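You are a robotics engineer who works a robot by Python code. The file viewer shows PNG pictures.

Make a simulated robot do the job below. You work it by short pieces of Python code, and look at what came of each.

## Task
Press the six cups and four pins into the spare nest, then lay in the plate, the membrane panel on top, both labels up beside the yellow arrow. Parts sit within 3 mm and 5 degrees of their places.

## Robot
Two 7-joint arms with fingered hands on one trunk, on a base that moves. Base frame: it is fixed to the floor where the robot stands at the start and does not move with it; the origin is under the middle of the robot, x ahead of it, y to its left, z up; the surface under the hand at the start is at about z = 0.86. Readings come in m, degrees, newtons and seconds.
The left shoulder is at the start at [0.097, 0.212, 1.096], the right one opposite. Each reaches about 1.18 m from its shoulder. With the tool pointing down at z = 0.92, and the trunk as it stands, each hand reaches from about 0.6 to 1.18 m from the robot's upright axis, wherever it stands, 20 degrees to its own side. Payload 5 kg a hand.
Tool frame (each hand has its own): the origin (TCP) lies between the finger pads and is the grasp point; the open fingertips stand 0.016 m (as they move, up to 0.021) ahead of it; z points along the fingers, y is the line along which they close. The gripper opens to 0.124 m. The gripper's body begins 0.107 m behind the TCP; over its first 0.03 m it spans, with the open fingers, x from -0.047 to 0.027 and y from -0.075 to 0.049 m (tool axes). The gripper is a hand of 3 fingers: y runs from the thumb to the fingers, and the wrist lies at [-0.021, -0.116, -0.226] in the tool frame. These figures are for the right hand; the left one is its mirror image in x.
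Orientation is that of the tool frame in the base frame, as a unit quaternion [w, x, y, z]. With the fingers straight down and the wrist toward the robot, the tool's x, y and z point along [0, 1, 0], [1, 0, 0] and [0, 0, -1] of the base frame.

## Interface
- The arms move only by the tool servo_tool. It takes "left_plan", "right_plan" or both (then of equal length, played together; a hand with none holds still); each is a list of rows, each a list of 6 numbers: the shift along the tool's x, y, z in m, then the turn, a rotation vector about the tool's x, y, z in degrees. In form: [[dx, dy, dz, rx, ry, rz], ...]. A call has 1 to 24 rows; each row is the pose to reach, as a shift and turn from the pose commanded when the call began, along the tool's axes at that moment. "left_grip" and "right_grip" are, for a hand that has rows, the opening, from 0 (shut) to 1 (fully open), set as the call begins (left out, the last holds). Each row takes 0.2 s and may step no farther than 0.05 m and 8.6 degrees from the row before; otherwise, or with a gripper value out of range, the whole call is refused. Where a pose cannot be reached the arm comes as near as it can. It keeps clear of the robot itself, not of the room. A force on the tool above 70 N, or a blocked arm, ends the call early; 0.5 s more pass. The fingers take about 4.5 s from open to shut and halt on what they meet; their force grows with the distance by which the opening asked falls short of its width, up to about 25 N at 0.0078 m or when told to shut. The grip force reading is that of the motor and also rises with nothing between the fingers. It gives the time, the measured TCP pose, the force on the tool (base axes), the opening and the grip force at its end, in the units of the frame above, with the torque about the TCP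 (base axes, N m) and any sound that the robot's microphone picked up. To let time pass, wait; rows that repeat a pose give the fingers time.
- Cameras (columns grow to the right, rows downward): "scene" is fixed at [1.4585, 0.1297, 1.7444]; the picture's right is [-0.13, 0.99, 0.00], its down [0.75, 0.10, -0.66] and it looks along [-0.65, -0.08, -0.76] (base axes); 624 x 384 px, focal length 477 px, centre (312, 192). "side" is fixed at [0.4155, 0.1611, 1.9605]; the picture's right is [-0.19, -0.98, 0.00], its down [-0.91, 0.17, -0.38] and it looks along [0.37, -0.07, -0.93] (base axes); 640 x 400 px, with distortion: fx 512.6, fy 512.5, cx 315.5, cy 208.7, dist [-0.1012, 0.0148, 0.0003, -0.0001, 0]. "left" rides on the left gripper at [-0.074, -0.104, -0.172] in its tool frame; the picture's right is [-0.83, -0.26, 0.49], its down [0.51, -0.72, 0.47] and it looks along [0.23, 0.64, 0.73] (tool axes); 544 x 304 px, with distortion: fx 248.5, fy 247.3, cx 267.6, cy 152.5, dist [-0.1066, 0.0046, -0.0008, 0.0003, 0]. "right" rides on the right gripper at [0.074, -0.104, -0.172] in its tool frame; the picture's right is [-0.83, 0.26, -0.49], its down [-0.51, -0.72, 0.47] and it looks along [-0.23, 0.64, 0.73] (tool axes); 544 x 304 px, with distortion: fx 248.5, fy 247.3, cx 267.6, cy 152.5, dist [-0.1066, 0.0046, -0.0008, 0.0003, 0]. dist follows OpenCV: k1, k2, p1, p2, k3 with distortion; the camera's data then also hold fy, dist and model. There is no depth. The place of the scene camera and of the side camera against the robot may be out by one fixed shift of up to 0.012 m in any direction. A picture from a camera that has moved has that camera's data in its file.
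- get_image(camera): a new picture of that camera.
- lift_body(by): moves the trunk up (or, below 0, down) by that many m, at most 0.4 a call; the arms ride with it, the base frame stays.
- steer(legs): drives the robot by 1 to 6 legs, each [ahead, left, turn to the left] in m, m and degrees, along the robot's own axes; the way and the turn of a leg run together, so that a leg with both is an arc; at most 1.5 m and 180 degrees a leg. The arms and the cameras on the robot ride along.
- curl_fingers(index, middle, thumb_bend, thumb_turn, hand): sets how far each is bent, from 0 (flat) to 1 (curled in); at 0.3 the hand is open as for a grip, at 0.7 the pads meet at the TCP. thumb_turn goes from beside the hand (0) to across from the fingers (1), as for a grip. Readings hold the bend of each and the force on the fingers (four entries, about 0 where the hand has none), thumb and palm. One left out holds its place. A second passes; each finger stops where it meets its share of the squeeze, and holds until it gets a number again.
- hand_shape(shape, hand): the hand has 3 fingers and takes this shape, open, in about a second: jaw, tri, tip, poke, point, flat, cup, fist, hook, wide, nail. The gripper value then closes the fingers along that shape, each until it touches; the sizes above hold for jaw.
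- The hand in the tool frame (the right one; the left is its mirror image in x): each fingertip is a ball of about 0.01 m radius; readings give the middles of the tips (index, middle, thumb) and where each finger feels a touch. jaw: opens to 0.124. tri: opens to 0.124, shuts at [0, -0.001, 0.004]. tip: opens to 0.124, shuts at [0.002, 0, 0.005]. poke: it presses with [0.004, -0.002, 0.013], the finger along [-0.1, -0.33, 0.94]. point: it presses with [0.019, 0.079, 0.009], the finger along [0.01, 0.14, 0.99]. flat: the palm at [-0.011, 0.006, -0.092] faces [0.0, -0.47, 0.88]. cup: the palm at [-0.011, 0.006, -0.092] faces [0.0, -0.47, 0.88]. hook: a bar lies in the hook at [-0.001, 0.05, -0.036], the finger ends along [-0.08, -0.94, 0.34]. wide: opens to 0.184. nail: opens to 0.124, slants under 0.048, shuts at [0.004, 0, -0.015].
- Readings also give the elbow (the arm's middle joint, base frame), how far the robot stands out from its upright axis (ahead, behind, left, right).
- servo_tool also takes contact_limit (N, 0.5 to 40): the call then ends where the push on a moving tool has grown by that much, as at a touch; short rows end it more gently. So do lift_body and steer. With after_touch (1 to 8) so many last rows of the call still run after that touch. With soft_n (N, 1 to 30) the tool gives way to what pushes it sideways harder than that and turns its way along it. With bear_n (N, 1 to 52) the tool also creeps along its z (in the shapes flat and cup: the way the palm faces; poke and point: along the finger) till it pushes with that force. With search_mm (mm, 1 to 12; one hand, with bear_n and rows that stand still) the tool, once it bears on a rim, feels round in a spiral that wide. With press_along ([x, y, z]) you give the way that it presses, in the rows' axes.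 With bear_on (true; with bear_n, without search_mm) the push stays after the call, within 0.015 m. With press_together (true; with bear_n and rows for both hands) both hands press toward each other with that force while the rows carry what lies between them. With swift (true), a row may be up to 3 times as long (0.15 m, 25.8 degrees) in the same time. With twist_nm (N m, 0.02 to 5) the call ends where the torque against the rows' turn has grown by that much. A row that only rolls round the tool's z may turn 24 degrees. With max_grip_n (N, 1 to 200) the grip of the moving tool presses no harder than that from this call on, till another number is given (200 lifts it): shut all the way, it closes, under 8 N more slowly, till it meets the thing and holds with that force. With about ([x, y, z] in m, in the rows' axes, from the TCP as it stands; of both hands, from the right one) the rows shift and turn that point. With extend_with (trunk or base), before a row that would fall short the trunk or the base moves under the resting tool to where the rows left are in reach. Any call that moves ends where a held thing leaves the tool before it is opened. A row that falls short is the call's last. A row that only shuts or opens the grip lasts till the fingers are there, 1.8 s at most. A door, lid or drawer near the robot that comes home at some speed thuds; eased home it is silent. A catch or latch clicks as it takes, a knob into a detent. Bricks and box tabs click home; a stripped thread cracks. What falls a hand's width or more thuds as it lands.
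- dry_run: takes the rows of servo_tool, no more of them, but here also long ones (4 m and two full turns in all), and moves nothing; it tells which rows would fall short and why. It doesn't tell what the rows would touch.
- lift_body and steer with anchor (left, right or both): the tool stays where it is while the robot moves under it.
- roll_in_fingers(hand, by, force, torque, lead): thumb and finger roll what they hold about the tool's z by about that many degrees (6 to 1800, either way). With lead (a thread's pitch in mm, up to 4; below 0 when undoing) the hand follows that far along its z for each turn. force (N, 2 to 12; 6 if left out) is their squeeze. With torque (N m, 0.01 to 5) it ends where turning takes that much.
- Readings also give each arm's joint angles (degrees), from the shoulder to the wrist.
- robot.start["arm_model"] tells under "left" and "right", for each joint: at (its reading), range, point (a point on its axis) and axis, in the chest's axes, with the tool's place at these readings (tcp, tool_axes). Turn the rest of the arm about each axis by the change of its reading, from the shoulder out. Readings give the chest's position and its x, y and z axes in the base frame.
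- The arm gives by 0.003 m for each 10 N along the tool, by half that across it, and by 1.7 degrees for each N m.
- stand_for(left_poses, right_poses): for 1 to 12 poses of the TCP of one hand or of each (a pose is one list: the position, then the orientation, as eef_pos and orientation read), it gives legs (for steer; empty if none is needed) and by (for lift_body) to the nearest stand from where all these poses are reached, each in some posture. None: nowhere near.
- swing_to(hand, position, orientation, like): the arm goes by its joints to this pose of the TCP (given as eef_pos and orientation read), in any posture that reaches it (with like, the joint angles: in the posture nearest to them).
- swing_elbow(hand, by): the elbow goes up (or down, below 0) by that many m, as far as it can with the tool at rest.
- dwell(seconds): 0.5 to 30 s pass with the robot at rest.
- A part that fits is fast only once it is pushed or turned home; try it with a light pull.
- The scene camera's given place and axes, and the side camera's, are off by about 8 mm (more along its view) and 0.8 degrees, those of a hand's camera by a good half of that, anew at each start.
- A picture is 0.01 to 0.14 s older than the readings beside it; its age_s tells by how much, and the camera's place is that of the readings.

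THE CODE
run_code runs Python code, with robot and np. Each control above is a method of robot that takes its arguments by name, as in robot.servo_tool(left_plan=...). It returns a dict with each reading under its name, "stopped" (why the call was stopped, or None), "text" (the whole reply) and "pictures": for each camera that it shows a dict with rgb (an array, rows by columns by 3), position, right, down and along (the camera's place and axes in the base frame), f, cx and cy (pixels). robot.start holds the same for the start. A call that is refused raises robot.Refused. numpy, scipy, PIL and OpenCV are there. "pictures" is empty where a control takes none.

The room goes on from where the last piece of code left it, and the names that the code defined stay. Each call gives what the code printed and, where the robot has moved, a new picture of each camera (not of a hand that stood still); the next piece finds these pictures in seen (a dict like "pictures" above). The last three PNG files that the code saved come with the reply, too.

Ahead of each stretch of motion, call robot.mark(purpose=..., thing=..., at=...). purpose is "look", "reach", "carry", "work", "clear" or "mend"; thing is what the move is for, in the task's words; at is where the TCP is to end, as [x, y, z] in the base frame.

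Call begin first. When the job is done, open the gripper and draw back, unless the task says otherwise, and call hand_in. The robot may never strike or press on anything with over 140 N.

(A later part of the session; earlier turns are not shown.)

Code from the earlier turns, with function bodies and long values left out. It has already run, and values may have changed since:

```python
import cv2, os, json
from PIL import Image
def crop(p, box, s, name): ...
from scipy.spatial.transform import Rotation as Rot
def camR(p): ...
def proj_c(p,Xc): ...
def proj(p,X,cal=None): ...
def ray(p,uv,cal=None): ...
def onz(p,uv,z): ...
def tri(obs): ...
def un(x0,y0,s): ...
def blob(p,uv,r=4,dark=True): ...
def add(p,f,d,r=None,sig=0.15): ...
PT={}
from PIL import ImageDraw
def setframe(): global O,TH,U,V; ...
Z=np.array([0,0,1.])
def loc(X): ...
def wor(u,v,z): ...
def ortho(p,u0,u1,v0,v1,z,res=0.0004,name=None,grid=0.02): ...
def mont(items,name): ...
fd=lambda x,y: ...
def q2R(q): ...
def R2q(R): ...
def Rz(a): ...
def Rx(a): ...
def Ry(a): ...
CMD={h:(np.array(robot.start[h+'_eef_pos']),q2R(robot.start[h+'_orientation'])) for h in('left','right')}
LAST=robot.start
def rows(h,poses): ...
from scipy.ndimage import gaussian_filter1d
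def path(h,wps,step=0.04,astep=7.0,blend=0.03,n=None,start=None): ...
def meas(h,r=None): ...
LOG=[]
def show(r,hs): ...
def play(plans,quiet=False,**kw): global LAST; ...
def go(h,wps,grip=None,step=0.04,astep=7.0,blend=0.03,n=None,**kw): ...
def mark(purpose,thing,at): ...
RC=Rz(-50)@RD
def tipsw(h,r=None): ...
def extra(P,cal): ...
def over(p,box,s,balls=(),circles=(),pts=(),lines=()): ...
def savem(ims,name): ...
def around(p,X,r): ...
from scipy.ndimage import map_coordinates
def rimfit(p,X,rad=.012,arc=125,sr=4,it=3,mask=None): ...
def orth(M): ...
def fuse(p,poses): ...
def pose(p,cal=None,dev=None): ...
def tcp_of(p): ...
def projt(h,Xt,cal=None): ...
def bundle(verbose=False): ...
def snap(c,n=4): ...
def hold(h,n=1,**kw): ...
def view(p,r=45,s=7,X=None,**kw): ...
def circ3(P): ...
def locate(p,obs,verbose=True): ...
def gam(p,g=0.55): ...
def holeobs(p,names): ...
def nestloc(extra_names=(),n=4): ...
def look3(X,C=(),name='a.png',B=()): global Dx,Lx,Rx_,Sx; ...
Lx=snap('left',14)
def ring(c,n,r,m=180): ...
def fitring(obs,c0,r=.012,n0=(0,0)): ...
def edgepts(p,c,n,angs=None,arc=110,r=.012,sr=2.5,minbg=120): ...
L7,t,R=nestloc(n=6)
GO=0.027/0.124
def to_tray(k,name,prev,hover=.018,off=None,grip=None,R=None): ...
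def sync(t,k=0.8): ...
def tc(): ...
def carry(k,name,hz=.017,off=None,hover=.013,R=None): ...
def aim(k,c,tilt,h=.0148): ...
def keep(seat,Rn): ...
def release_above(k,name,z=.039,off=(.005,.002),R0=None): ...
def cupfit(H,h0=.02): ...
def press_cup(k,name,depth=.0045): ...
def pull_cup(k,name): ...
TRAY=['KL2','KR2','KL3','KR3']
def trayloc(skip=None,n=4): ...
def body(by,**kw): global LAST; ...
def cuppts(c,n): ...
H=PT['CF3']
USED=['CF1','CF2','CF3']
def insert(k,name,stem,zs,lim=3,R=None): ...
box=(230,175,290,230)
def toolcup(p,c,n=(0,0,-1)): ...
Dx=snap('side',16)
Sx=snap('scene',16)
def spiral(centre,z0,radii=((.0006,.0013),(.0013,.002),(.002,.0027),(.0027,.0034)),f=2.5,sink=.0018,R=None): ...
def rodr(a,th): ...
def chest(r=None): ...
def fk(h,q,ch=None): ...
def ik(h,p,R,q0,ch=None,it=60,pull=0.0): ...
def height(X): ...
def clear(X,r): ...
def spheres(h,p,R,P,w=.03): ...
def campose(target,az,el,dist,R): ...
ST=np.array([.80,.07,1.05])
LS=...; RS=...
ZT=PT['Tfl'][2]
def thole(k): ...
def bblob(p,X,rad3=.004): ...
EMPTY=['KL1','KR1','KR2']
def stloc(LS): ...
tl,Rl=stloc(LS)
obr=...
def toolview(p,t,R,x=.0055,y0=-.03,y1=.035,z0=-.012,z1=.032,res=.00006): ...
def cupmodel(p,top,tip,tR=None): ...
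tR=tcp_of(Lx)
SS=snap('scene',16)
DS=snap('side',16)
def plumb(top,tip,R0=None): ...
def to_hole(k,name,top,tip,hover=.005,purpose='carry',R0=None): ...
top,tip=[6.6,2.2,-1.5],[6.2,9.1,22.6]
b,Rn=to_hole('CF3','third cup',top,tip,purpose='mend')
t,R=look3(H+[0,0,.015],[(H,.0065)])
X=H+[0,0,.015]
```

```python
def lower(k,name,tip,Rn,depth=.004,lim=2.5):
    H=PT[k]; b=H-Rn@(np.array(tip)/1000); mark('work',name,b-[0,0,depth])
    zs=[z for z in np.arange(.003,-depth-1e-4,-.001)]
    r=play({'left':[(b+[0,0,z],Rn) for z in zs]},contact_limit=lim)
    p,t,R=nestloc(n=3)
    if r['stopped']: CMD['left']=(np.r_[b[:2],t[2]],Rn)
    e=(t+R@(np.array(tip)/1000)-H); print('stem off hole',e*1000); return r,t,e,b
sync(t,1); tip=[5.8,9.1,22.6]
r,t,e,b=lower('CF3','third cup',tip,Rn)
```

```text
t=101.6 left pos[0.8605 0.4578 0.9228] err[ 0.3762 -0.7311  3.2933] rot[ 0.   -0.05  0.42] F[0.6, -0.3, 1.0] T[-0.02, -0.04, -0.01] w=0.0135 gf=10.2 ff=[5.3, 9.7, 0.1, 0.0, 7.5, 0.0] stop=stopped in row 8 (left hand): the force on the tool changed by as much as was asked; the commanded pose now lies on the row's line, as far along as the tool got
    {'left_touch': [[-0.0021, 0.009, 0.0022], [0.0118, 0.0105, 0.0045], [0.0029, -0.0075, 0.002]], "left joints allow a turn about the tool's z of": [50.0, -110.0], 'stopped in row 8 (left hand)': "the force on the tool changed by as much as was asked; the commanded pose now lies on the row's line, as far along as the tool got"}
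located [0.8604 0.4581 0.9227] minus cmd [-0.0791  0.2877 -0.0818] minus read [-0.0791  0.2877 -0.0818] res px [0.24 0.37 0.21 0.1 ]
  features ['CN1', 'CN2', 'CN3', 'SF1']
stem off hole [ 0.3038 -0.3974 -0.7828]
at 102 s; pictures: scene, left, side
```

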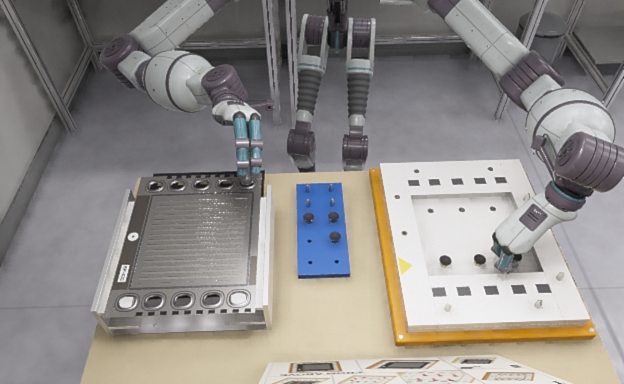

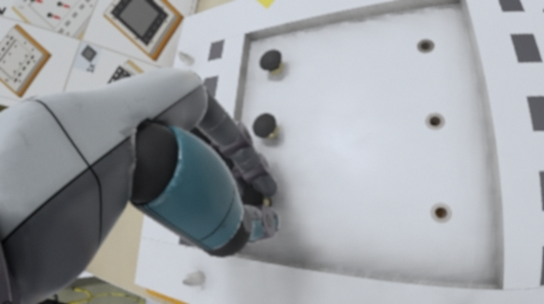

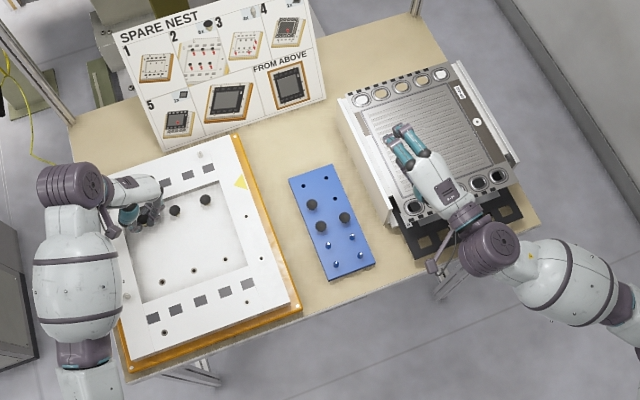

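```python
z0=t[2]; ok=spiral(b,z0,radii=((.0006,.0013),(.0013,.002)),R=Rn,sink=.0015)
t,R=look3(H+[0,0,.015],[(H,.0065)]); print('stem off hole',(t+R@(np.array(tip)/1000)-H)*1000)
savem([over(gam(Lx,.45),box,10,pts=cupmodel(Lx,top,tip),circles=[(H,.004)]),view(gam(Dx),11,18,X=X,pts=cupmodel(Dx,top,tip,(t,R))),view(gam(Sx),11,18,X=X,pts=cupmodel(Sx,top,tip,(t,R)))],'b.png')
```

```text
t=103.4 left pos[0.8607 0.4593 0.9224] err[-0.7238  0.7692 -0.3182] rot[ 0.   -0.05  0.42] F[-0.6, 0.8, 1.2] T[-0.01, -0.07, -0.04] w=0.014 gf=9.9 ff=[5.8, 12.3, 0.0, 0.0, 7.7, 0.1] stop=None
    {'left_touch': [[-0.0015, 0.0093, 0.0011], [0.0106, 0.0109, 0.0037], [0.0022, -0.0079, 0.0021]], "left joints allow a turn about the tool's z of": [50.0, -110.0]}
   touch circle [5.5682 1.8874 2.7155] 10.4 tilt [12.1 -0.6] tips [[-0.0082, 0.0118, 0.0044], [0.0146, 0.0163, 0.0042], [0.0001, -0.0167, 0.0013]]
located [0.8605 0.458  0.9217] minus cmd [-0.2456 -1.2879 -0.7137] minus read [-0.2456 -1.2879 -0.7137] res px [0.16 0.35 0.23 0.03]
  features ['CN1', 'CN2', 'CN3', 'SF1']
   sunk 1.031871257506367
t=105.3 left pos[0.8603 0.4585 0.9209] err[-1.8238 -0.0307 -0.7863] rot[-0.08 -0.2   0.37] F[-2.3, -0.8, 2.7] T[-0.02, -0.06, -0.09] w=0.013 gf=9.9 ff=[5.3, 15.7, 0.0, 0.1, 8.4, 0.1] stop=None
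    {'left_touch': [[-0.0015, 0.0091, 0.0025], [0.0108, 0.0109, 0.004], [0.0021, -0.0096, 0.0025]], "left joints allow a turn about the tool's z of": [50.0, -110.0]}
   touch circle [5.9956 0.8465 3.2006] 11.2 tilt [6.7 1.3] tips [[-0.0082, 0.0118, 0.0044], [0.0146, 0.0163, 0.0042], [-0.0006, -0.0169, 0.0038]]
located [0.8603 0.4581 0.9207] minus cmd [ 0.0237 -0.3647 -0.2415] minus read [ 0.0237 -0.3647 -0.2415] res px [0.33 0.35 0.14 0.09]
  features ['CN1', 'CN2', 'CN3', 'SF1']
   sunk 2.0596898692325505
located [0.8605 0.4581 0.9207] minus cmd [-1.6688 -0.4127  0.0469] minus read [ 0.155  -0.382  -0.1947] res px [0.27 0.35 0.23 0.15]
  features ['CN1', 'CN2', 'CN3', 'SF1']
stem off hole [ 0.3703 -0.4173 -2.7914]
at 105 s; pictures: scene, side, a.png, b.png
```

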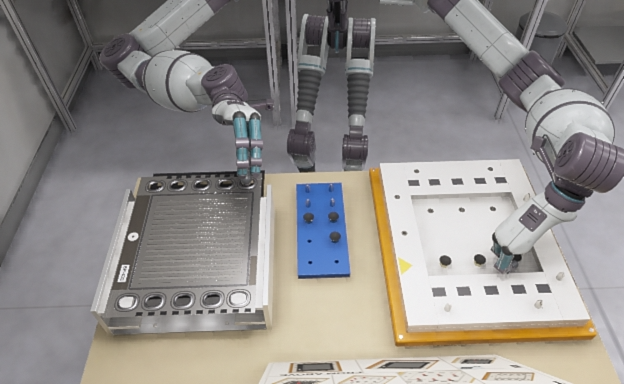

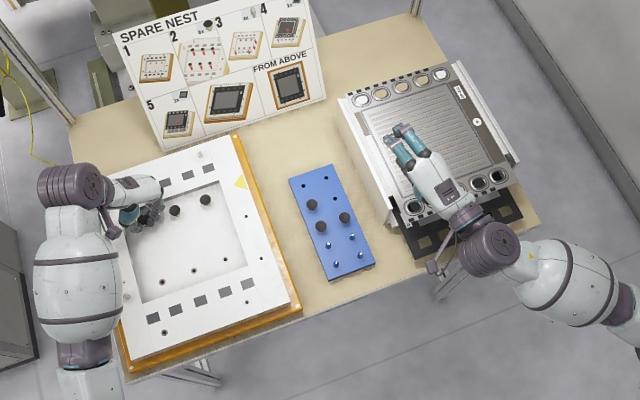

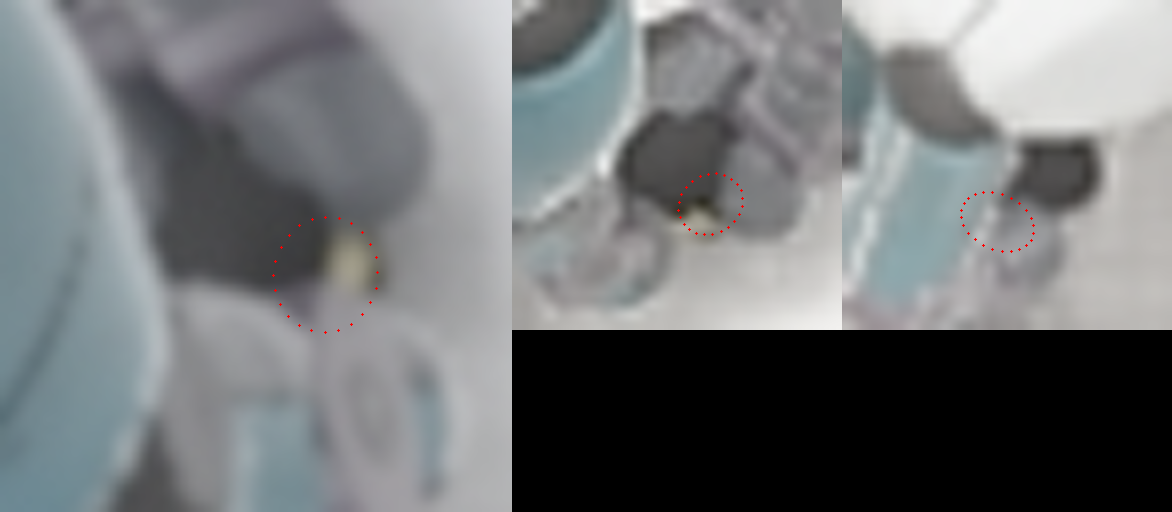

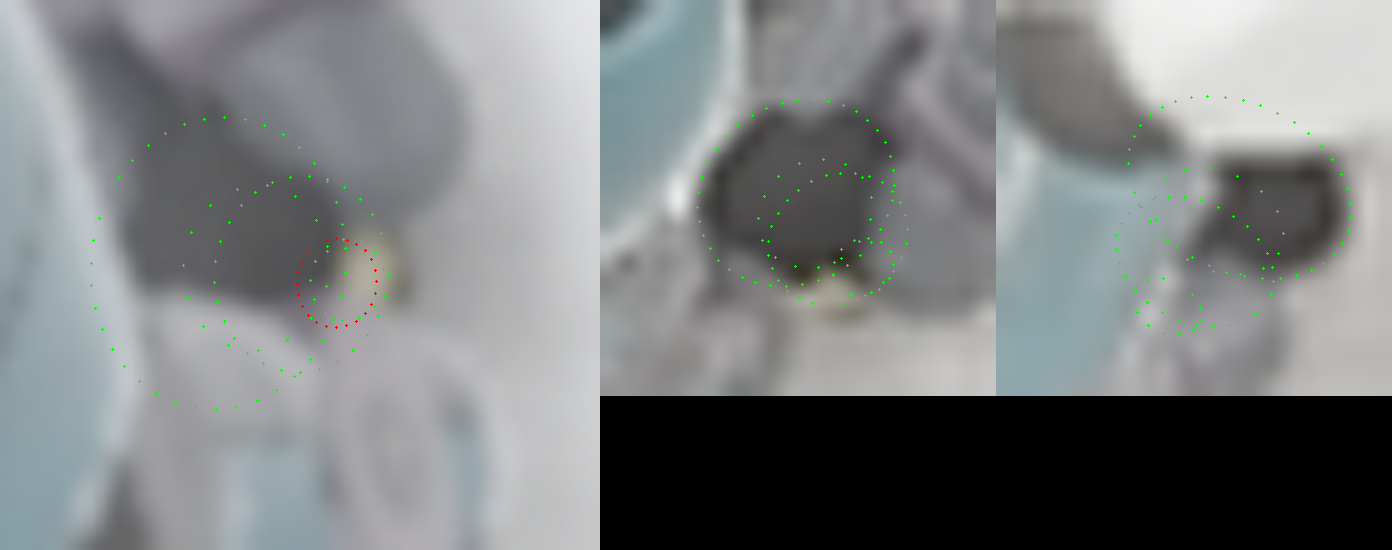

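```python
def release_above(k,name,t,z=.039,off=(.001,.002),grip=None):
    H=PT[k]; p0,Rc=CMD['left']; c=H-RC@np.r_[off,0]
    mark('work',name,H+[0,0,.03])
    pl=[(t+[0,0,dz],Rc) for dz in (-.001,-.001,0,.0015,.004)]
    pl+=path('left',[(t+[0,0,.012],Rc),(c+[0,0,z],RC)],n=5,start=pl[-1],blend=.02)
    return play({'left':pl},left_grip=grip or GO)
def pull_cup(k,name):
    H=PT[k]; gp=H+[0,0,.0185]-RC@np.array([.003,.0013,0]); p0=CMD['left'][0].copy(); p0[2]=H[2]+.030
    mark('work',name,gp)
    pl=[(p0+[0,0,.001],RC),(p0+[0,0,.003],RC)]+[(np.r_[(p0+(gp-p0)*s)[:2],H[2]+z],RC) for s,z in ((.3,.034),(.7,.033),(1,.031),(1,.028),(1,.024),(1,.0205),(1,.0185))]
    play({'left':pl},left_grip=0.025/0.124)
    hold('left',1,left_grip=0.0,max_grip_n=9)
    return play({'left':[(gp+[0,0,z],RC) for z in (.0013,.0026)]})
r=release_above('CF3','third cup',t)
X=H+[0,0,.012]; t,R=look3(X,[(H+[0,0,.016],.012),(H,.0085)])
c2,n2=cupfit(H,.018)
```

```text
t=107.5 left pos[0.8642 0.4631 0.9377] err[-0.2403  1.6541 -0.6705] rot[0.18 0.19 0.24] F[0.1, -1.3, -0.2] T[0.03, -0.01, -0.01] w=0.0283 gf=0.1 ff=[0.1, 0.0, 0.0, 0.0, 0.0, 0.1] stop=None
    {"left joints allow a turn about the tool's z of": [60.0, -220.0]}
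located [0.8639 0.4614 0.937 ] minus cmd [-0.5525 -0.0582 -1.4136] minus read [-0.3123 -1.7123 -0.7431] res px [0.19 0.2  0.16 0.17 0.14]
  features ['CN1', 'CN2', 'CN3', 'PRf', 'SF1']
cup top [-4.3965  2.7283 19.8394] [-0.2218  0.0833  0.9715] 13.7 [25, 23, 0] 0.25620157551066924
at 108 s; pictures: scene, left, side, a.png
```

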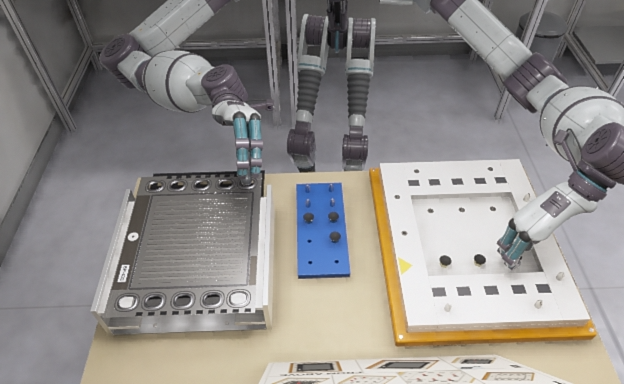

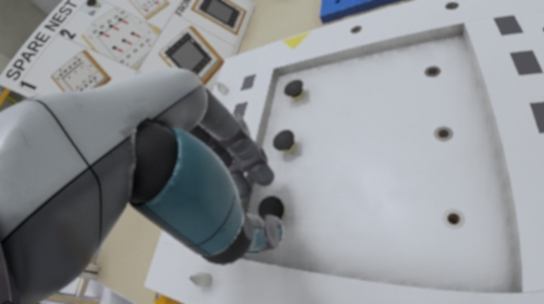

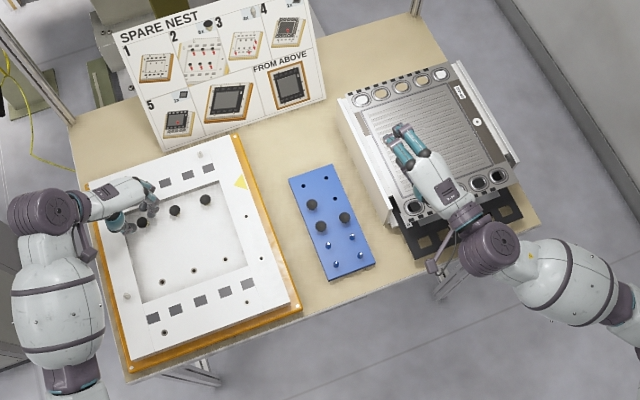

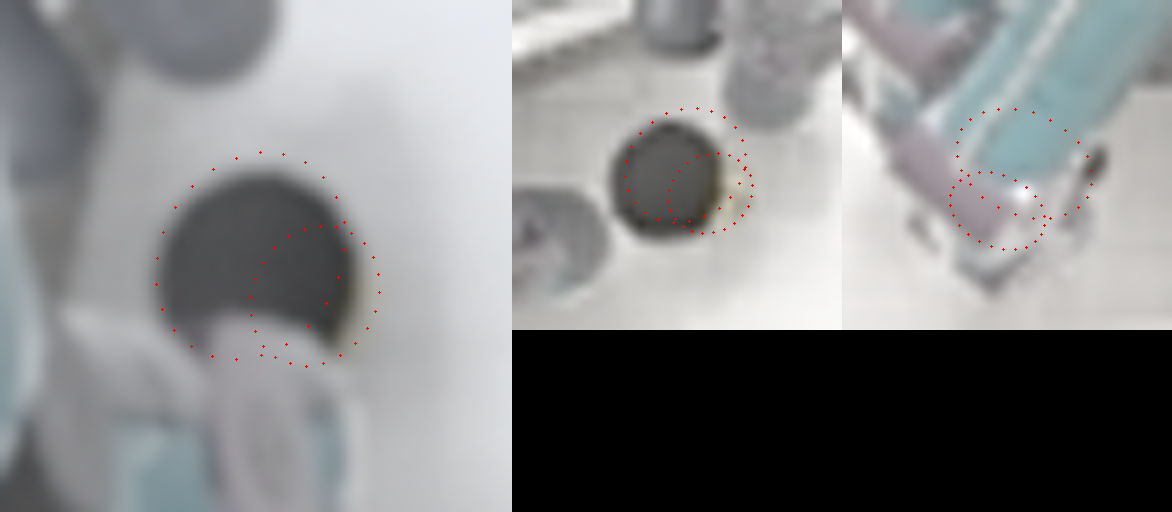

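```python
def press_cup(k,name,depth=.004,off=(-.0065,.0035),ztop=.030,start=.007):
    H=PT[k]; g=H+[0,0,ztop]-RC@np.r_[off,0]; p0=CMD['left'][0].copy()
    mark('work',name,g)
    a=g+[0,0,start]
    pl=[(p0+(a-p0)*s,RC) for s in (.1,.25,.45,.65,.85,1)]+[(g+[0,0,z],RC) for z in np.linspace(start-.001,-depth,8)]
    r=play({'left':pl},left_grip=0.0,max_grip_n=15,contact_limit=14)
    if r['stopped']: keep(g,RC)
    p,t,R=nestloc(); print('   TCP over floor',(t-H)[2]*1000); return r
sync(t,.6)
r=press_cup('CF3','third cup',start=.008)
if 'snap' in str(r.get('heard')): pull_cup('CF3','third cup')
```

```text
t=111.4 left pos[0.8703 0.4688 0.9297] err[1.0786 1.3842 4.3295] rot[-0.11 -0.04  0.24] F[2.2, 1.2, 7.5] T[-0.09, 0.04, 0.02] w=0.0 gf=2.8 ff=[9.6, 0.0, 0.0, 0.0, 0.1, 0.1] stop=None
    {'left_touch': [[-0.0116, 0.0049, 0.0127], None, None], "left joints allow a turn about the tool's z of": [60.0, -210.0], 'heard': 'snap'}
located [0.8697 0.4672 0.929 ] minus cmd [ 0.5128 -0.1747  3.6597] minus read [-0.5658 -1.5588 -0.6698] res px [0.18 0.04 0.02 0.11]
  features ['CN1', 'CN2', 'CN3', 'SF1']
   TCP over floor 29.659698321195638
t=113.5 left pos[0.8631 0.4607 0.919 ] err[-0.2581  1.076   1.1295] rot[0.07 0.15 0.24] F[0.1, -0.4, 0.6] T[0.0, -0.07, -0.01] w=0.025 gf=0.0 ff=[0.0, 0.5, 0.0, 0.0, 0.0, 0.1] stop=None
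    {'left_touch': [None, [0.0198, 0.0407, 0.003], None], "left joints allow a turn about the tool's z of": [60.0, -220.0]}
t=114.8 left pos[0.8632 0.4607 0.9185] err[-0.1581  1.076   0.6295] rot[0.07 0.15 0.24] F[-0.4, -1.5, -0.2] T[-0.03, 0.01, 0.01] w=0.0168 gf=6.6 ff=[3.9, 1.5, 0.1, 0.0, 5.5, 0.1] stop=None
    {'left_mean force': [0.07, -0.35, 0.52], 'left_touch': [[-0.0053, 0.0114, 0.0036], [0.0114, 0.011, 0.0041], [0.0011, -0.0116, 0.0043]], 'right_mean force': [0.06, -0.21, -0.17], "left joints allow a turn about the tool's z of": [60.0, -220.0]}
t=115.6 left pos[0.8631 0.4606 0.919 ] err[-0.2581  0.976  -1.4705] rot[0.18 0.19 0.24] F[-0.7, -0.2, -3.7] T[0.01, -0.01, 0.01] w=0.017 gf=8.8 ff=[5.3, 1.9, 0.0, 0.0, 6.4, 0.0] stop=None
    {'left_touch': [[-0.0046, 0.0111, 0.0039], [0.0108, 0.0113, 0.0045], [0.0018, -0.0106, 0.0045]], "left joints allow a turn about the tool's z of": [60.0, -220.0]}
at 116 s; pictures: scene, left, side
```

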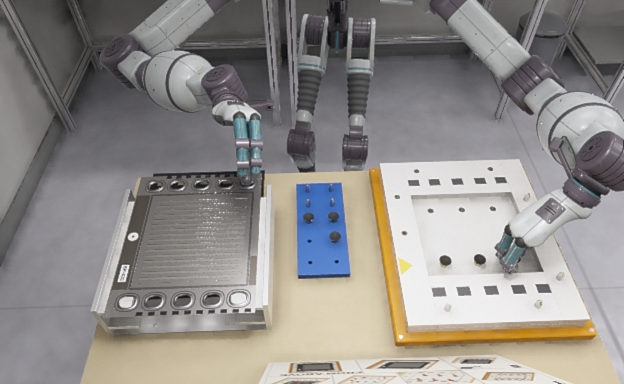

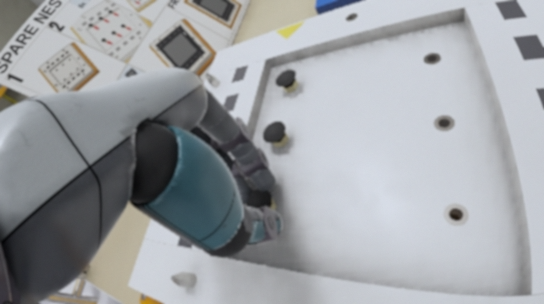

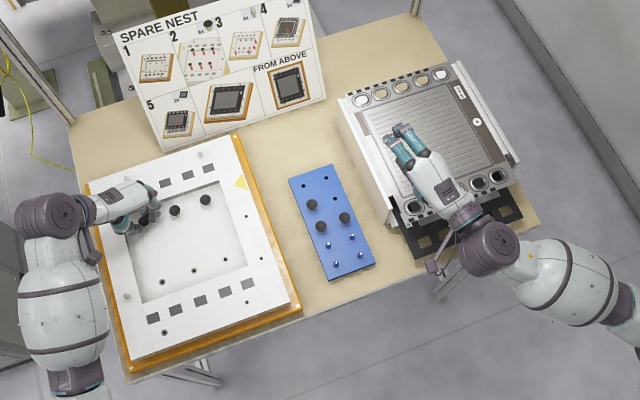

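```python
RG=RC@Rx(-3); OFFC=np.array([.0033,.0003,.0025])
def fetch(k,name,prev,f=9):
    global LS,RS,tl,Rl
    g=to_tray(k,name,prev,R=RG)
    p,t,R=trayloc(k); sync(t)
    play({'left':[(g+[0,0,z],RG) for z in (.013,.007,.002,0)]})
    hold('left',1,left_grip=0.0,max_grip_n=f); tc(); print(LAST['left_elbow'])
    if k in TRAY: TRAY.remove(k)
    EMPTY.append(k)
    p,t,R=trayloc(None); print('part in tool',R.T@(PT[k]-t)*1000)
def station(name,k):
    p0,R0=CMD['left']; mark('carry',name,PT[k]+[0,0,.023])
    up=[(p0+[0,0,z],R0) for z in (.003,.009,.018)]
    play({'left':up+path('left',[(p0+[0,0,.06],R0),(ST,RC)],step=.03,blend=.05,start=up[-1])}); tc()
    inspect()
def trayobs(p,skip=None):
    ob=[]
    for k in TRAY:
        c=proj(p,PT[k])[0]
        if k!=skip and 300<c[0]<520 and 20<c[1]<290: ob.append((PT[k],rimfit(p,PT[k],arc=125 if c[1]<275 else 90)[0]))
    for k in EMPTY:
        c=proj(p,thole(k))[0]
        if not(10<c[0]<530 and 10<c[1]<293): continue
        a=np.arange(0,6.28,.3); v=np.stack([map_coordinates(p['f32'][...,i],[c[1]+8.5*np.sin(a),c[0]+8.5*np.cos(a)],order=1) for i in range(3)])
        if (v[2]>1.45*v[1]).all() and v[2].min()>.7*v[2].max(): ob.append((thole(k),bblob(p,thole(k))))
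    return ob
def trayloc(skip=None,n=4):
    p=snap('left',n); ob=trayobs(p,skip)
    if skip in TRAY: ob.append((PT[skip],rimfit(p,PT[skip],arc=100)[0]))
    t,R=locate(p,ob) if ob else tcp_of(p); return p,t,R
RS0=RS
def inspect(**kw):
    global LS,RS,tl,Rl
    LS,tl,Rl=trayloc(None,6); RS=snap('right',8)
    for k in('position','right','down','along','dev'): RS[k]=RS0[k]
    savem([toolview(gam(RS,.6),tl,Rl,**kw)],'a.png')
fetch('KL2','fourth cup','third cup'); station('fourth cup','CN3')
```

```text
t=117.1 left pos[0.8633 0.4589 0.932 ] err[-0.0581 -0.724  -0.4705] rot[0.07 0.15 0.35] F[0.7, 0.7, -0.8] T[0.03, 0.02, 0.0] w=0.0259 gf=0.1 ff=[0.0, 0.1, 0.0, 0.1, 0.0, 0.1] stop=None
    {"left joints allow a turn about the tool's z of": [60.0, -220.0]}
t=120.3 left pos[0.843  0.094  0.9124] err[1.8044 1.2064 0.1685] rot[-0.   -0.13  0.14] F[0.3, -0.6, 0.5] T[0.01, 0.01, -0.02] w=0.0263 gf=0.2 ff=[0.0, 0.0, 0.0, 0.1, 0.1, 0.0] stop=None
    {"left joints allow a turn about the tool's z of": [160.0, -90.0]}
[0.4475, 0.4267, 0.9353]
located [0.8432 0.0939 0.9126] minus cmd [2.0252 1.0892 0.4181] minus read [ 0.2208 -0.1172  0.2496] res px [0.19 0.08 0.16]
t=121.5 left pos[0.8413 0.0926 0.8938] err[ 0.1044 -0.1936 -0.4315] rot[-0.11 -0.17  0.03] F[0.2, -0.5, -0.3] T[-0.02, 0.01, -0.02] w=0.0263 gf=0.0 ff=[0.0, 0.0, 0.1, 0.0, 0.1, 0.0] stop=None
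    {"left joints allow a turn about the tool's z of": [160.0, -90.0]}
t=122.8 left pos[0.841  0.0924 0.8936] err[-0.1956 -0.3936 -0.6315] rot[-0.   -0.13  0.03] F[-0.2, -0.6, -0.8] T[0.0, 0.01, -0.03] w=0.0148 gf=7.2 ff=[4.0, 1.6, 0.0, 0.0, 5.4, 0.1] stop=None
    {'left_mean force': [-0.08, 0.15, 0.18], 'left_touch': [[-0.0032, 0.0097, 0.0024], [0.0115, 0.01, 0.0028], [0.0008, -0.011, 0.0007]], 'right_mean force': [-0.08, -0.1, -0.07], "left joints allow a turn about the tool's z of": [160.0, -90.0]}
   touch circle [4.3649 0.4062 1.7835] 12.0 tilt [1.5 5. ] tips [[-0.0079, 0.0147, 0.0059], [0.0159, 0.0181, 0.0041], [0.0003, -0.0188, 0.0035]]
[0.4427, 0.4233, 0.9244]
located [0.8418 0.0924 0.8939] minus cmd [ 0.5584 -0.3841 -0.3153] minus read [0.754  0.0095 0.3162] res px [0.09 0.15]
part in tool [ 3.1162 -0.3369  2.155 ]
t=125.3 left pos[0.8001 0.0698 1.051 ] err[ 0.1 -0.2  1. ] rot[ 0.04 -0.11  0.24] F[0.2, 0.1, -0.4] T[0.01, 0.03, 0.02] w=0.0155 gf=8.6 ff=[4.9, 3.4, 0.1, 0.0, 7.6, 0.1] stop=None
    {'left_touch': [[-0.0051, 0.0107, 0.0002], [0.012, 0.0109, 0.0023], [0.0003, -0.0112, 0.0011]], "left joints allow a turn about the tool's z of": [160.0, -190.0]}
   touch circle [3.5476 1.2459 1.365 ] 12.9 tilt [ 7.  -0.6] tips [[-0.0087, 0.0133, 0.0048], [0.0148, 0.0178, 0.005], [0.0003, -0.0188, 0.0035]]
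located [0.8007 0.0693 1.0502] minus cmd [ 0.732  -0.7141  0.2346] minus read [ 0.632  -0.5141 -0.7654] res px [0.3  0.24 0.53]
at 125 s; pictures: scene, left, side, a.png
```

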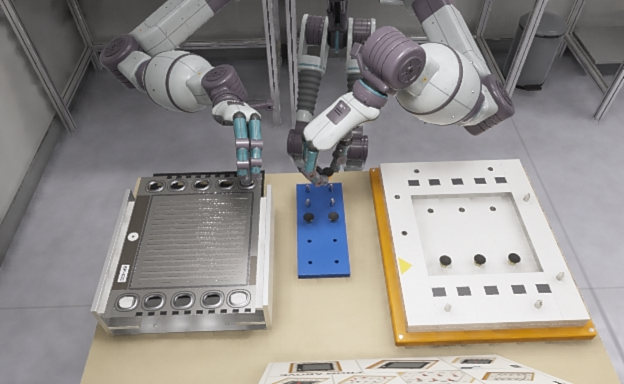

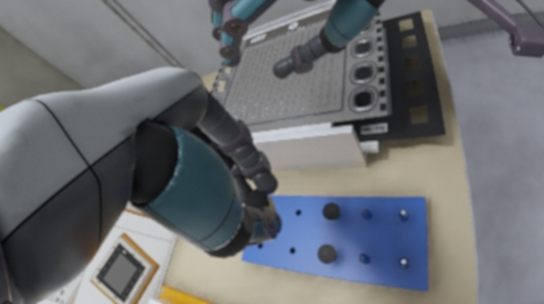

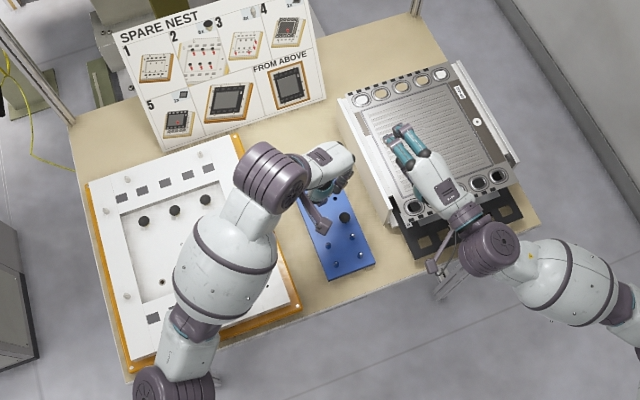

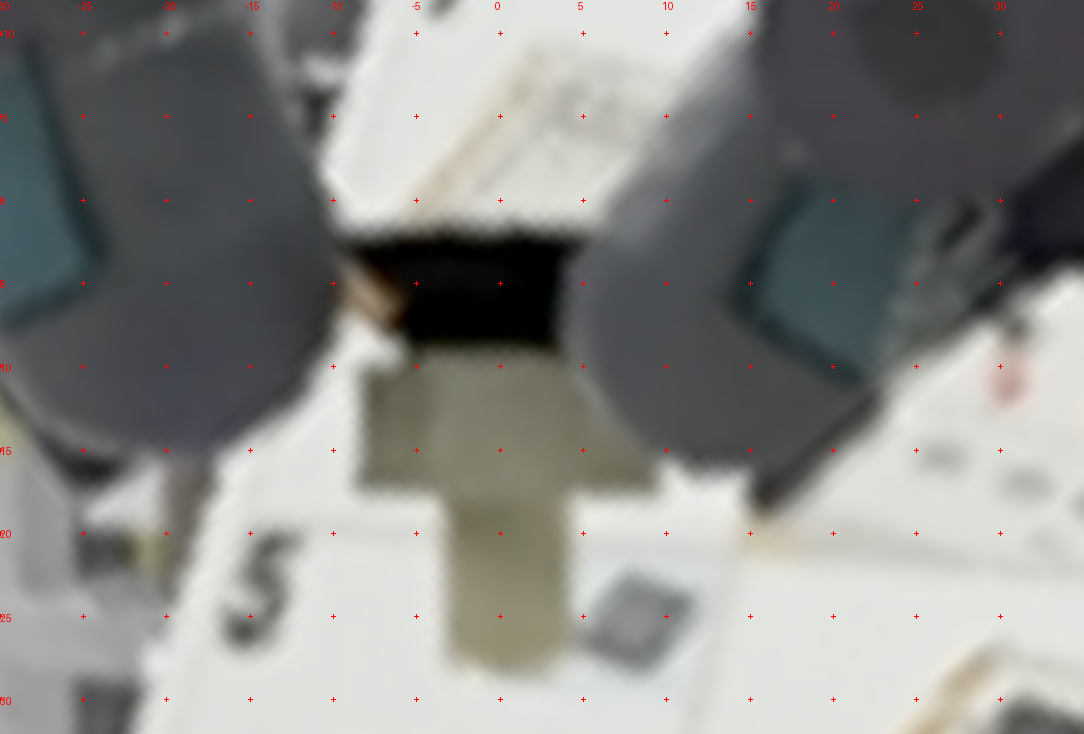

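```python
def armclear(h='left',r=None):
    r=r or LAST; p,R,P,A=fk(h,r[h+'_joint angles'],chest(r)); C_,r_=spheres(h,p,R,P); return np.round(clear(C_,r_)[7:],3)
print(armclear(r=LOG[-2]),LOG[-2]['left_joint angles'])
SS=snap('scene',16); DS=snap('side',16); X=tl-[0,0,.012]
def stviews(top,tip):
    return [over(gam(LS,.45),box,8,pts=cupmodel(LS,top,tip)),view(gam(SS),12,20,X=X,pts=cupmodel(SS,top,tip,(tl,Rl))),view(gam(RS),24,10,X=X,pts=cupmodel(RS,top,tip,(tl-[0,0,.0008],Rl)))]
savem(stviews([4.8,.7,2.2],[4.8,.5,27.2]),'a.png'); savem(stviews([4.8,.7,2.4],[1.3,.6,27.1]),'b.png')
```

```text
[0.132 0.058 0.039 0.04  0.063 0.145 0.105 0.336 0.2  ] [84.9, 29.4, -37.2, 92.0, 62.1, -78.6, -10.7]
at 125 s; pictures: a.png, b.png
```

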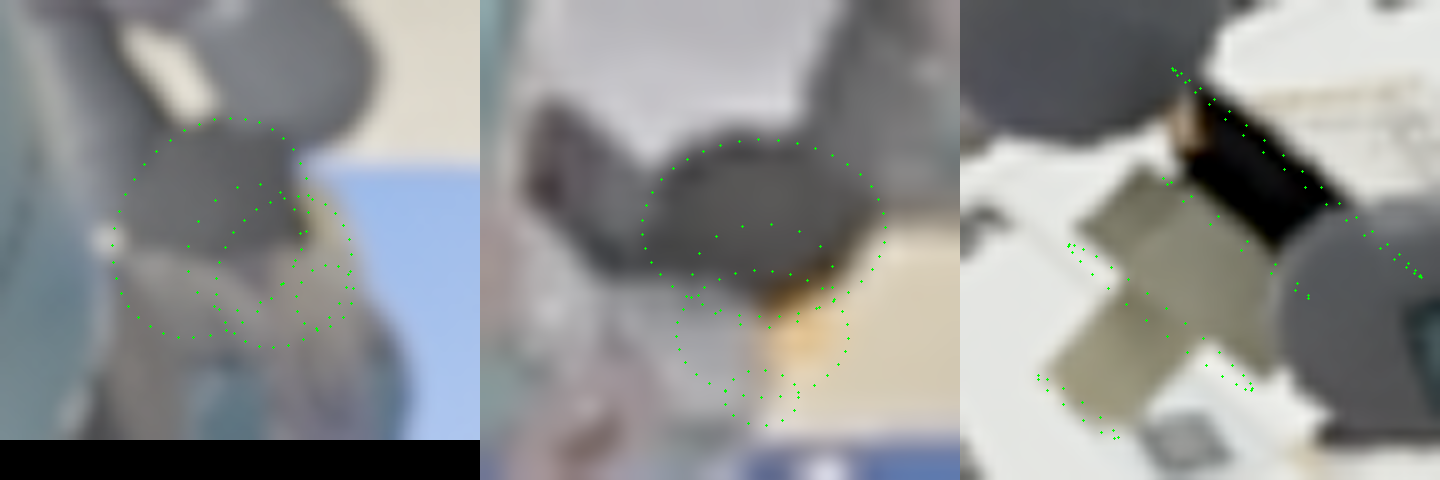

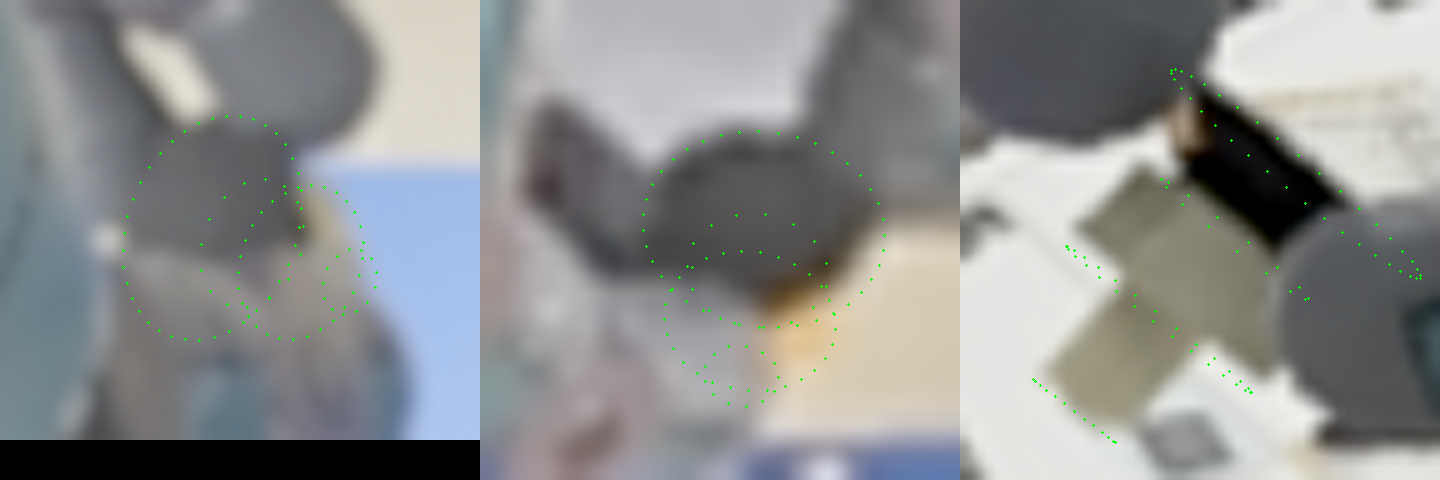

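```python
top,tip=[4.6,.7,2.0],[3.8,.55,27.0]
H=PT['CN3']; USED.append('CN3')
b,Rn=to_hole('CN3','fourth cup',top,tip)
def hoverview():
    global t,R
    X=H+[0,0,.015]
    t,R=look3(X,[(H,.0065)],name='b.png'); print('stem off hole',(t+R@(np.array(tip)/1000)-H)*1000)
    savem([over(gam(Lx,.45),box,11,pts=cupmodel(Lx,top,tip),circles=[(H,.004)]),view(gam(Dx),11,18,X=X,pts=cupmodel(Dx,top,tip,(t,R))),view(gam(Sx),11,18,X=X,pts=cupmodel(Sx,top,tip,(t,R)))],'b.png')
hoverview()
```

```text
t=128.8 left pos[0.7235 0.4343 0.9319] err[-0.7974  0.2962  0.681 ] rot[-0.08 -0.02  0.24] F[1.4, -0.1, -1.0] T[0.0, 0.0, -0.01] w=0.0154 gf=9.4 ff=[4.7, 3.0, 0.1, 0.0, 7.1, 0.0] stop=None
    {'left_touch': [[-0.0046, 0.0098, 0.0008], [0.0116, 0.0104, 0.0008], [-0.0001, -0.0106, 0.0014]], "left joints allow a turn about the tool's z of": [150.0, -180.0]}
[0.2646, 0.615, 0.9751]
located [0.7235 0.4338 0.9315] minus cmd [-0.7726 -0.1766  0.3135] minus read [ 0.0248 -0.4727 -0.3675] res px [0.05 0.35 0.2  0.02 0.19 3.61 0.07 0.4  0.2  0.82]
  features ['CN1', 'CN2', 'PRf', 'PRn', 'PNr', 'PNl', 'SN1', 'SN2', 'SN3', 'SN4']
stem off hole [-0.7775 -0.2038  5.3103]
at 129 s; pictures: scene, left, side, b.png
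```

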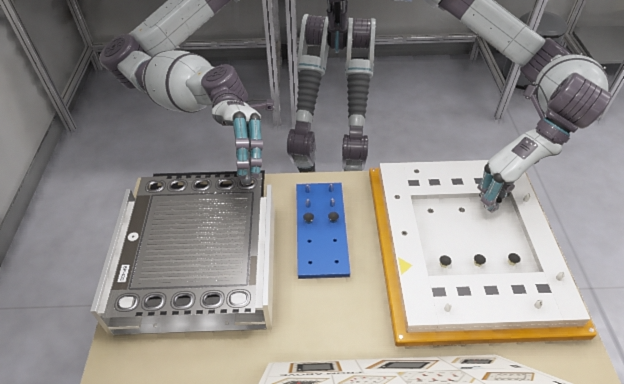

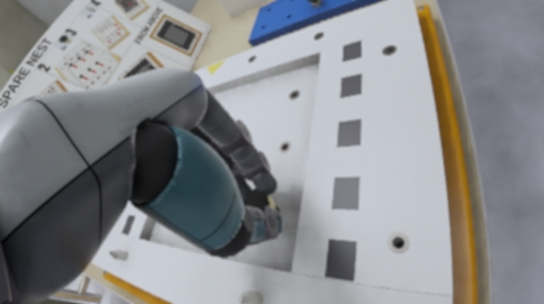

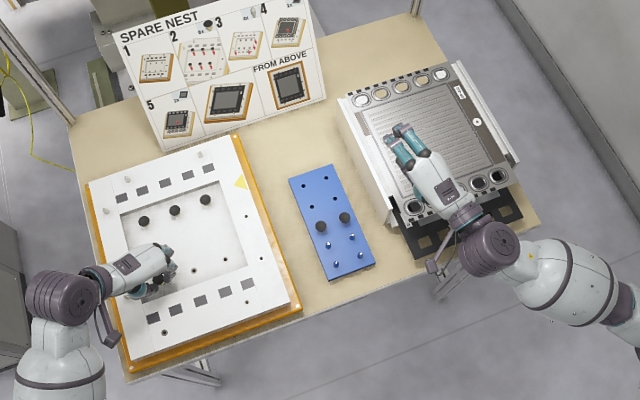

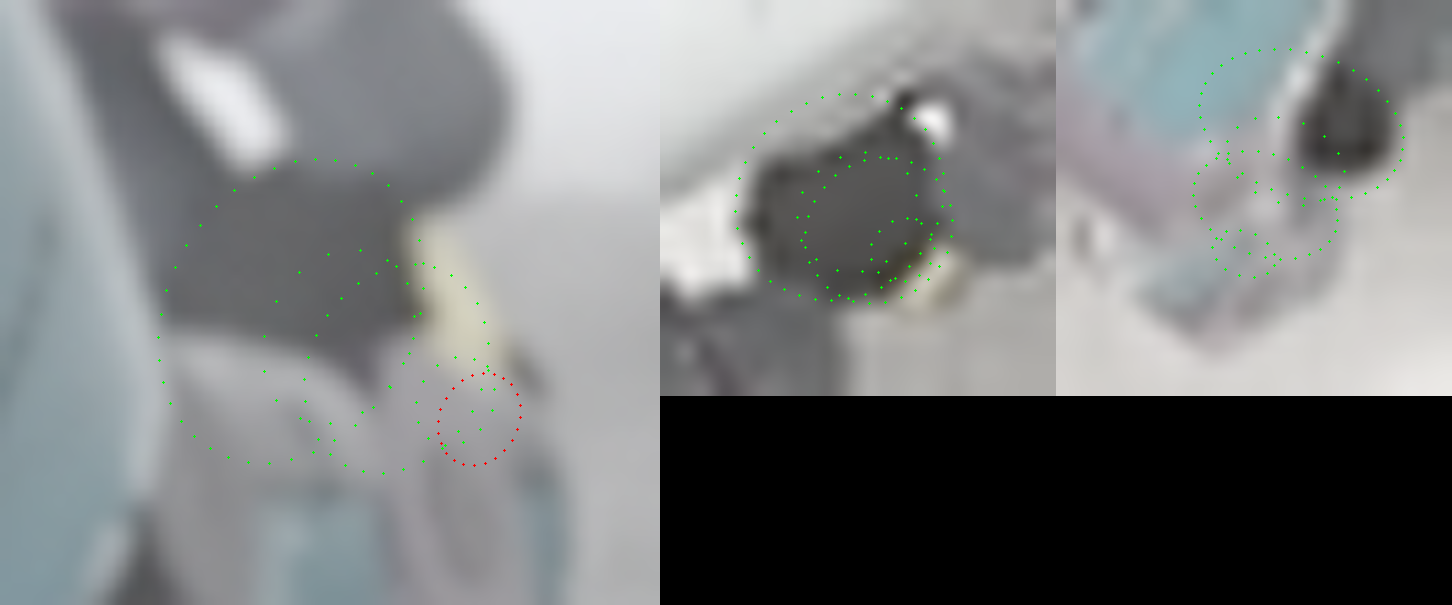

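```python
def hexmodel(p,top,tip,phi=0,tR=None):
    t,R=tR or tcp_of(p); a=np.array(top)/1000; b=np.array(tip)/1000; n=(b-a)/np.linalg.norm(b-a)
    ey=np.array([0,1,0])-n*n[1]; ey/=np.linalg.norm(ey); ex=np.cross(ey,n); an=np.radians(phi+60*np.arange(7))[:,None]
    hx=.0092*(np.cos(an)*ey-np.sin(an)*ex); out=[ring(a,n,.012,40)]
    for i in range(-1,3):
        j=i%6
        out+=[np.linspace(a+n*.0152+hx[j],a+n*.0152+hx[j+1],10),np.linspace(a+n*.007+hx[j],a+n*.0152+hx[j],6),np.linspace(a+n*.007+hx[j],a+n*.007+hx[j+1],5)]
    return [t+o@R.T for o in out]
Lx['f32']=snap('left',16)['f32']
def yel(p):
    q=dict(p); f=p['f32']; y=gaussian_filter1d(gaussian_filter1d((f[...,0]+f[...,1])/2-f[...,2],.6,0),.6,1); q['rgb']=np.clip(np.dstack([f.mean(2)*.6+y*5+30]*2+[f.mean(2)*.6+30]),0,255).astype(np.uint8); return q
bx=(240,180,285,225)
savem([over(yel(Lx),bx,10,pts=hexmodel(Lx,[4.8,.7,2],tp)) for tp in ([3.8,.55,27],[1.0,.55,27],[2.5,4,27])],'a.png')
savem([over(gam(LS,.45),bx,10),over(gam(Lx,.45),bx,10),over(yel(L7),bx,10,pts=hexmodel(L7,[3,1.1,3.1],[3,1.1,28.1]))],'b.png')
```

```text
at 129 s; pictures: a.png, b.png
```

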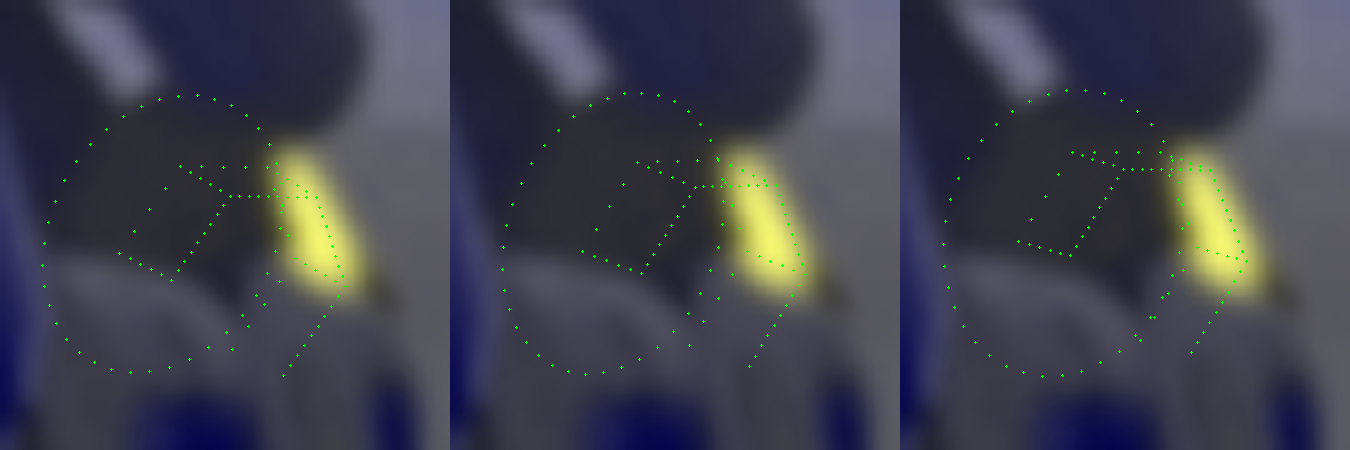

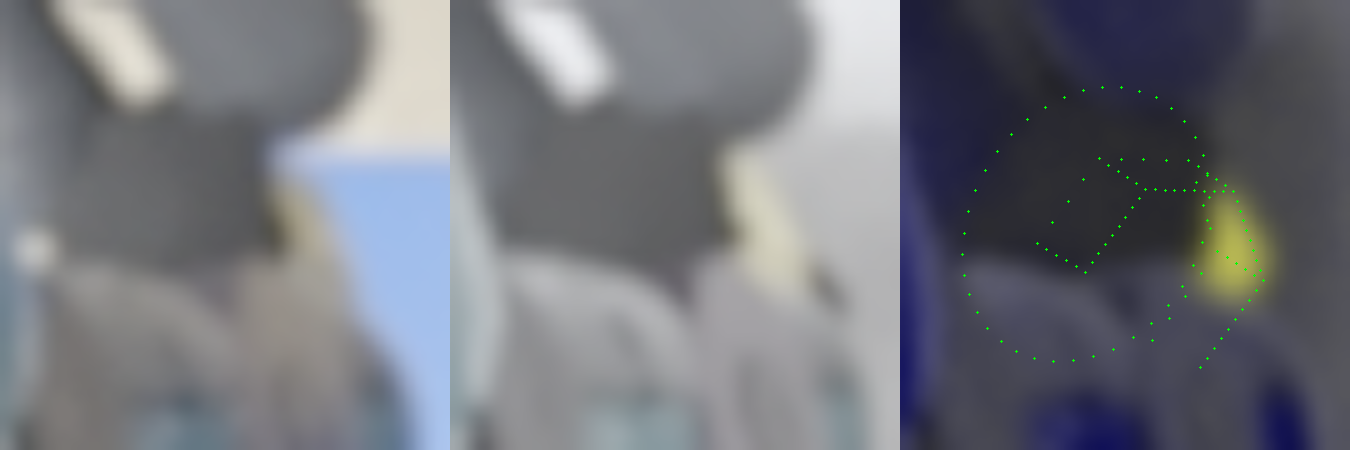

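```python
La=Lx
r=hold('left',5,left_grip=0.0,max_grip_n=16); tc()
hoverview(); Lx['f32']=snap('left',12)['f32']
savem([over(gam(La,.45),bx,10),over(gam(Lx,.45),bx,10),over(yel(Lx),bx,10,pts=hexmodel(Lx,[4.8,.7,2],[2.5,4,27]))],'a.png')
```

```text
t=129.9 left pos[0.7234 0.4342 0.9321] err[-0.8974  0.1962  0.881 ] rot[-0.04 -0.13  0.24] F[0.5, -0.9, 0.3] T[-0.01, 0.0, -0.01] w=0.0154 gf=16.3 ff=[8.8, 6.6, 0.0, 0.0, 12.3, 0.1] stop=None
    {'left_mean force': [0.01, 0.26, -0.38], 'left_touch': [[-0.0039, 0.0101, 0.0006], [0.0127, 0.0107, 0.0011], [0.0005, -0.0093, 0.0002]], 'right_mean force': [0.22, 0.13, 0.09], "left joints allow a turn about the tool's z of": [150.0, -180.0]}
   touch circle [4.7158 1.8505 0.6264] 11.9 tilt [1.7 1.6] tips [[-0.0089, 0.013, 0.0054], [0.0171, 0.0173, 0.0042], [-0.0017, -0.0165, 0.0026]]
located [0.7234 0.4337 0.9317] minus cmd [-0.854  -0.2768  0.4999] minus read [ 0.0434 -0.473  -0.3811] res px [0.04 0.3  0.27 0.07 0.21 3.61 0.18 0.38 0.2  0.87]
  features ['CN1', 'CN2', 'PRf', 'PRn', 'PNr', 'PNl', 'SN1', 'SN2', 'SN3', 'SN4']
stem off hole [-0.8587 -0.2864  5.4983]
at 130 s; pictures: scene, side, b.png, a.png
```

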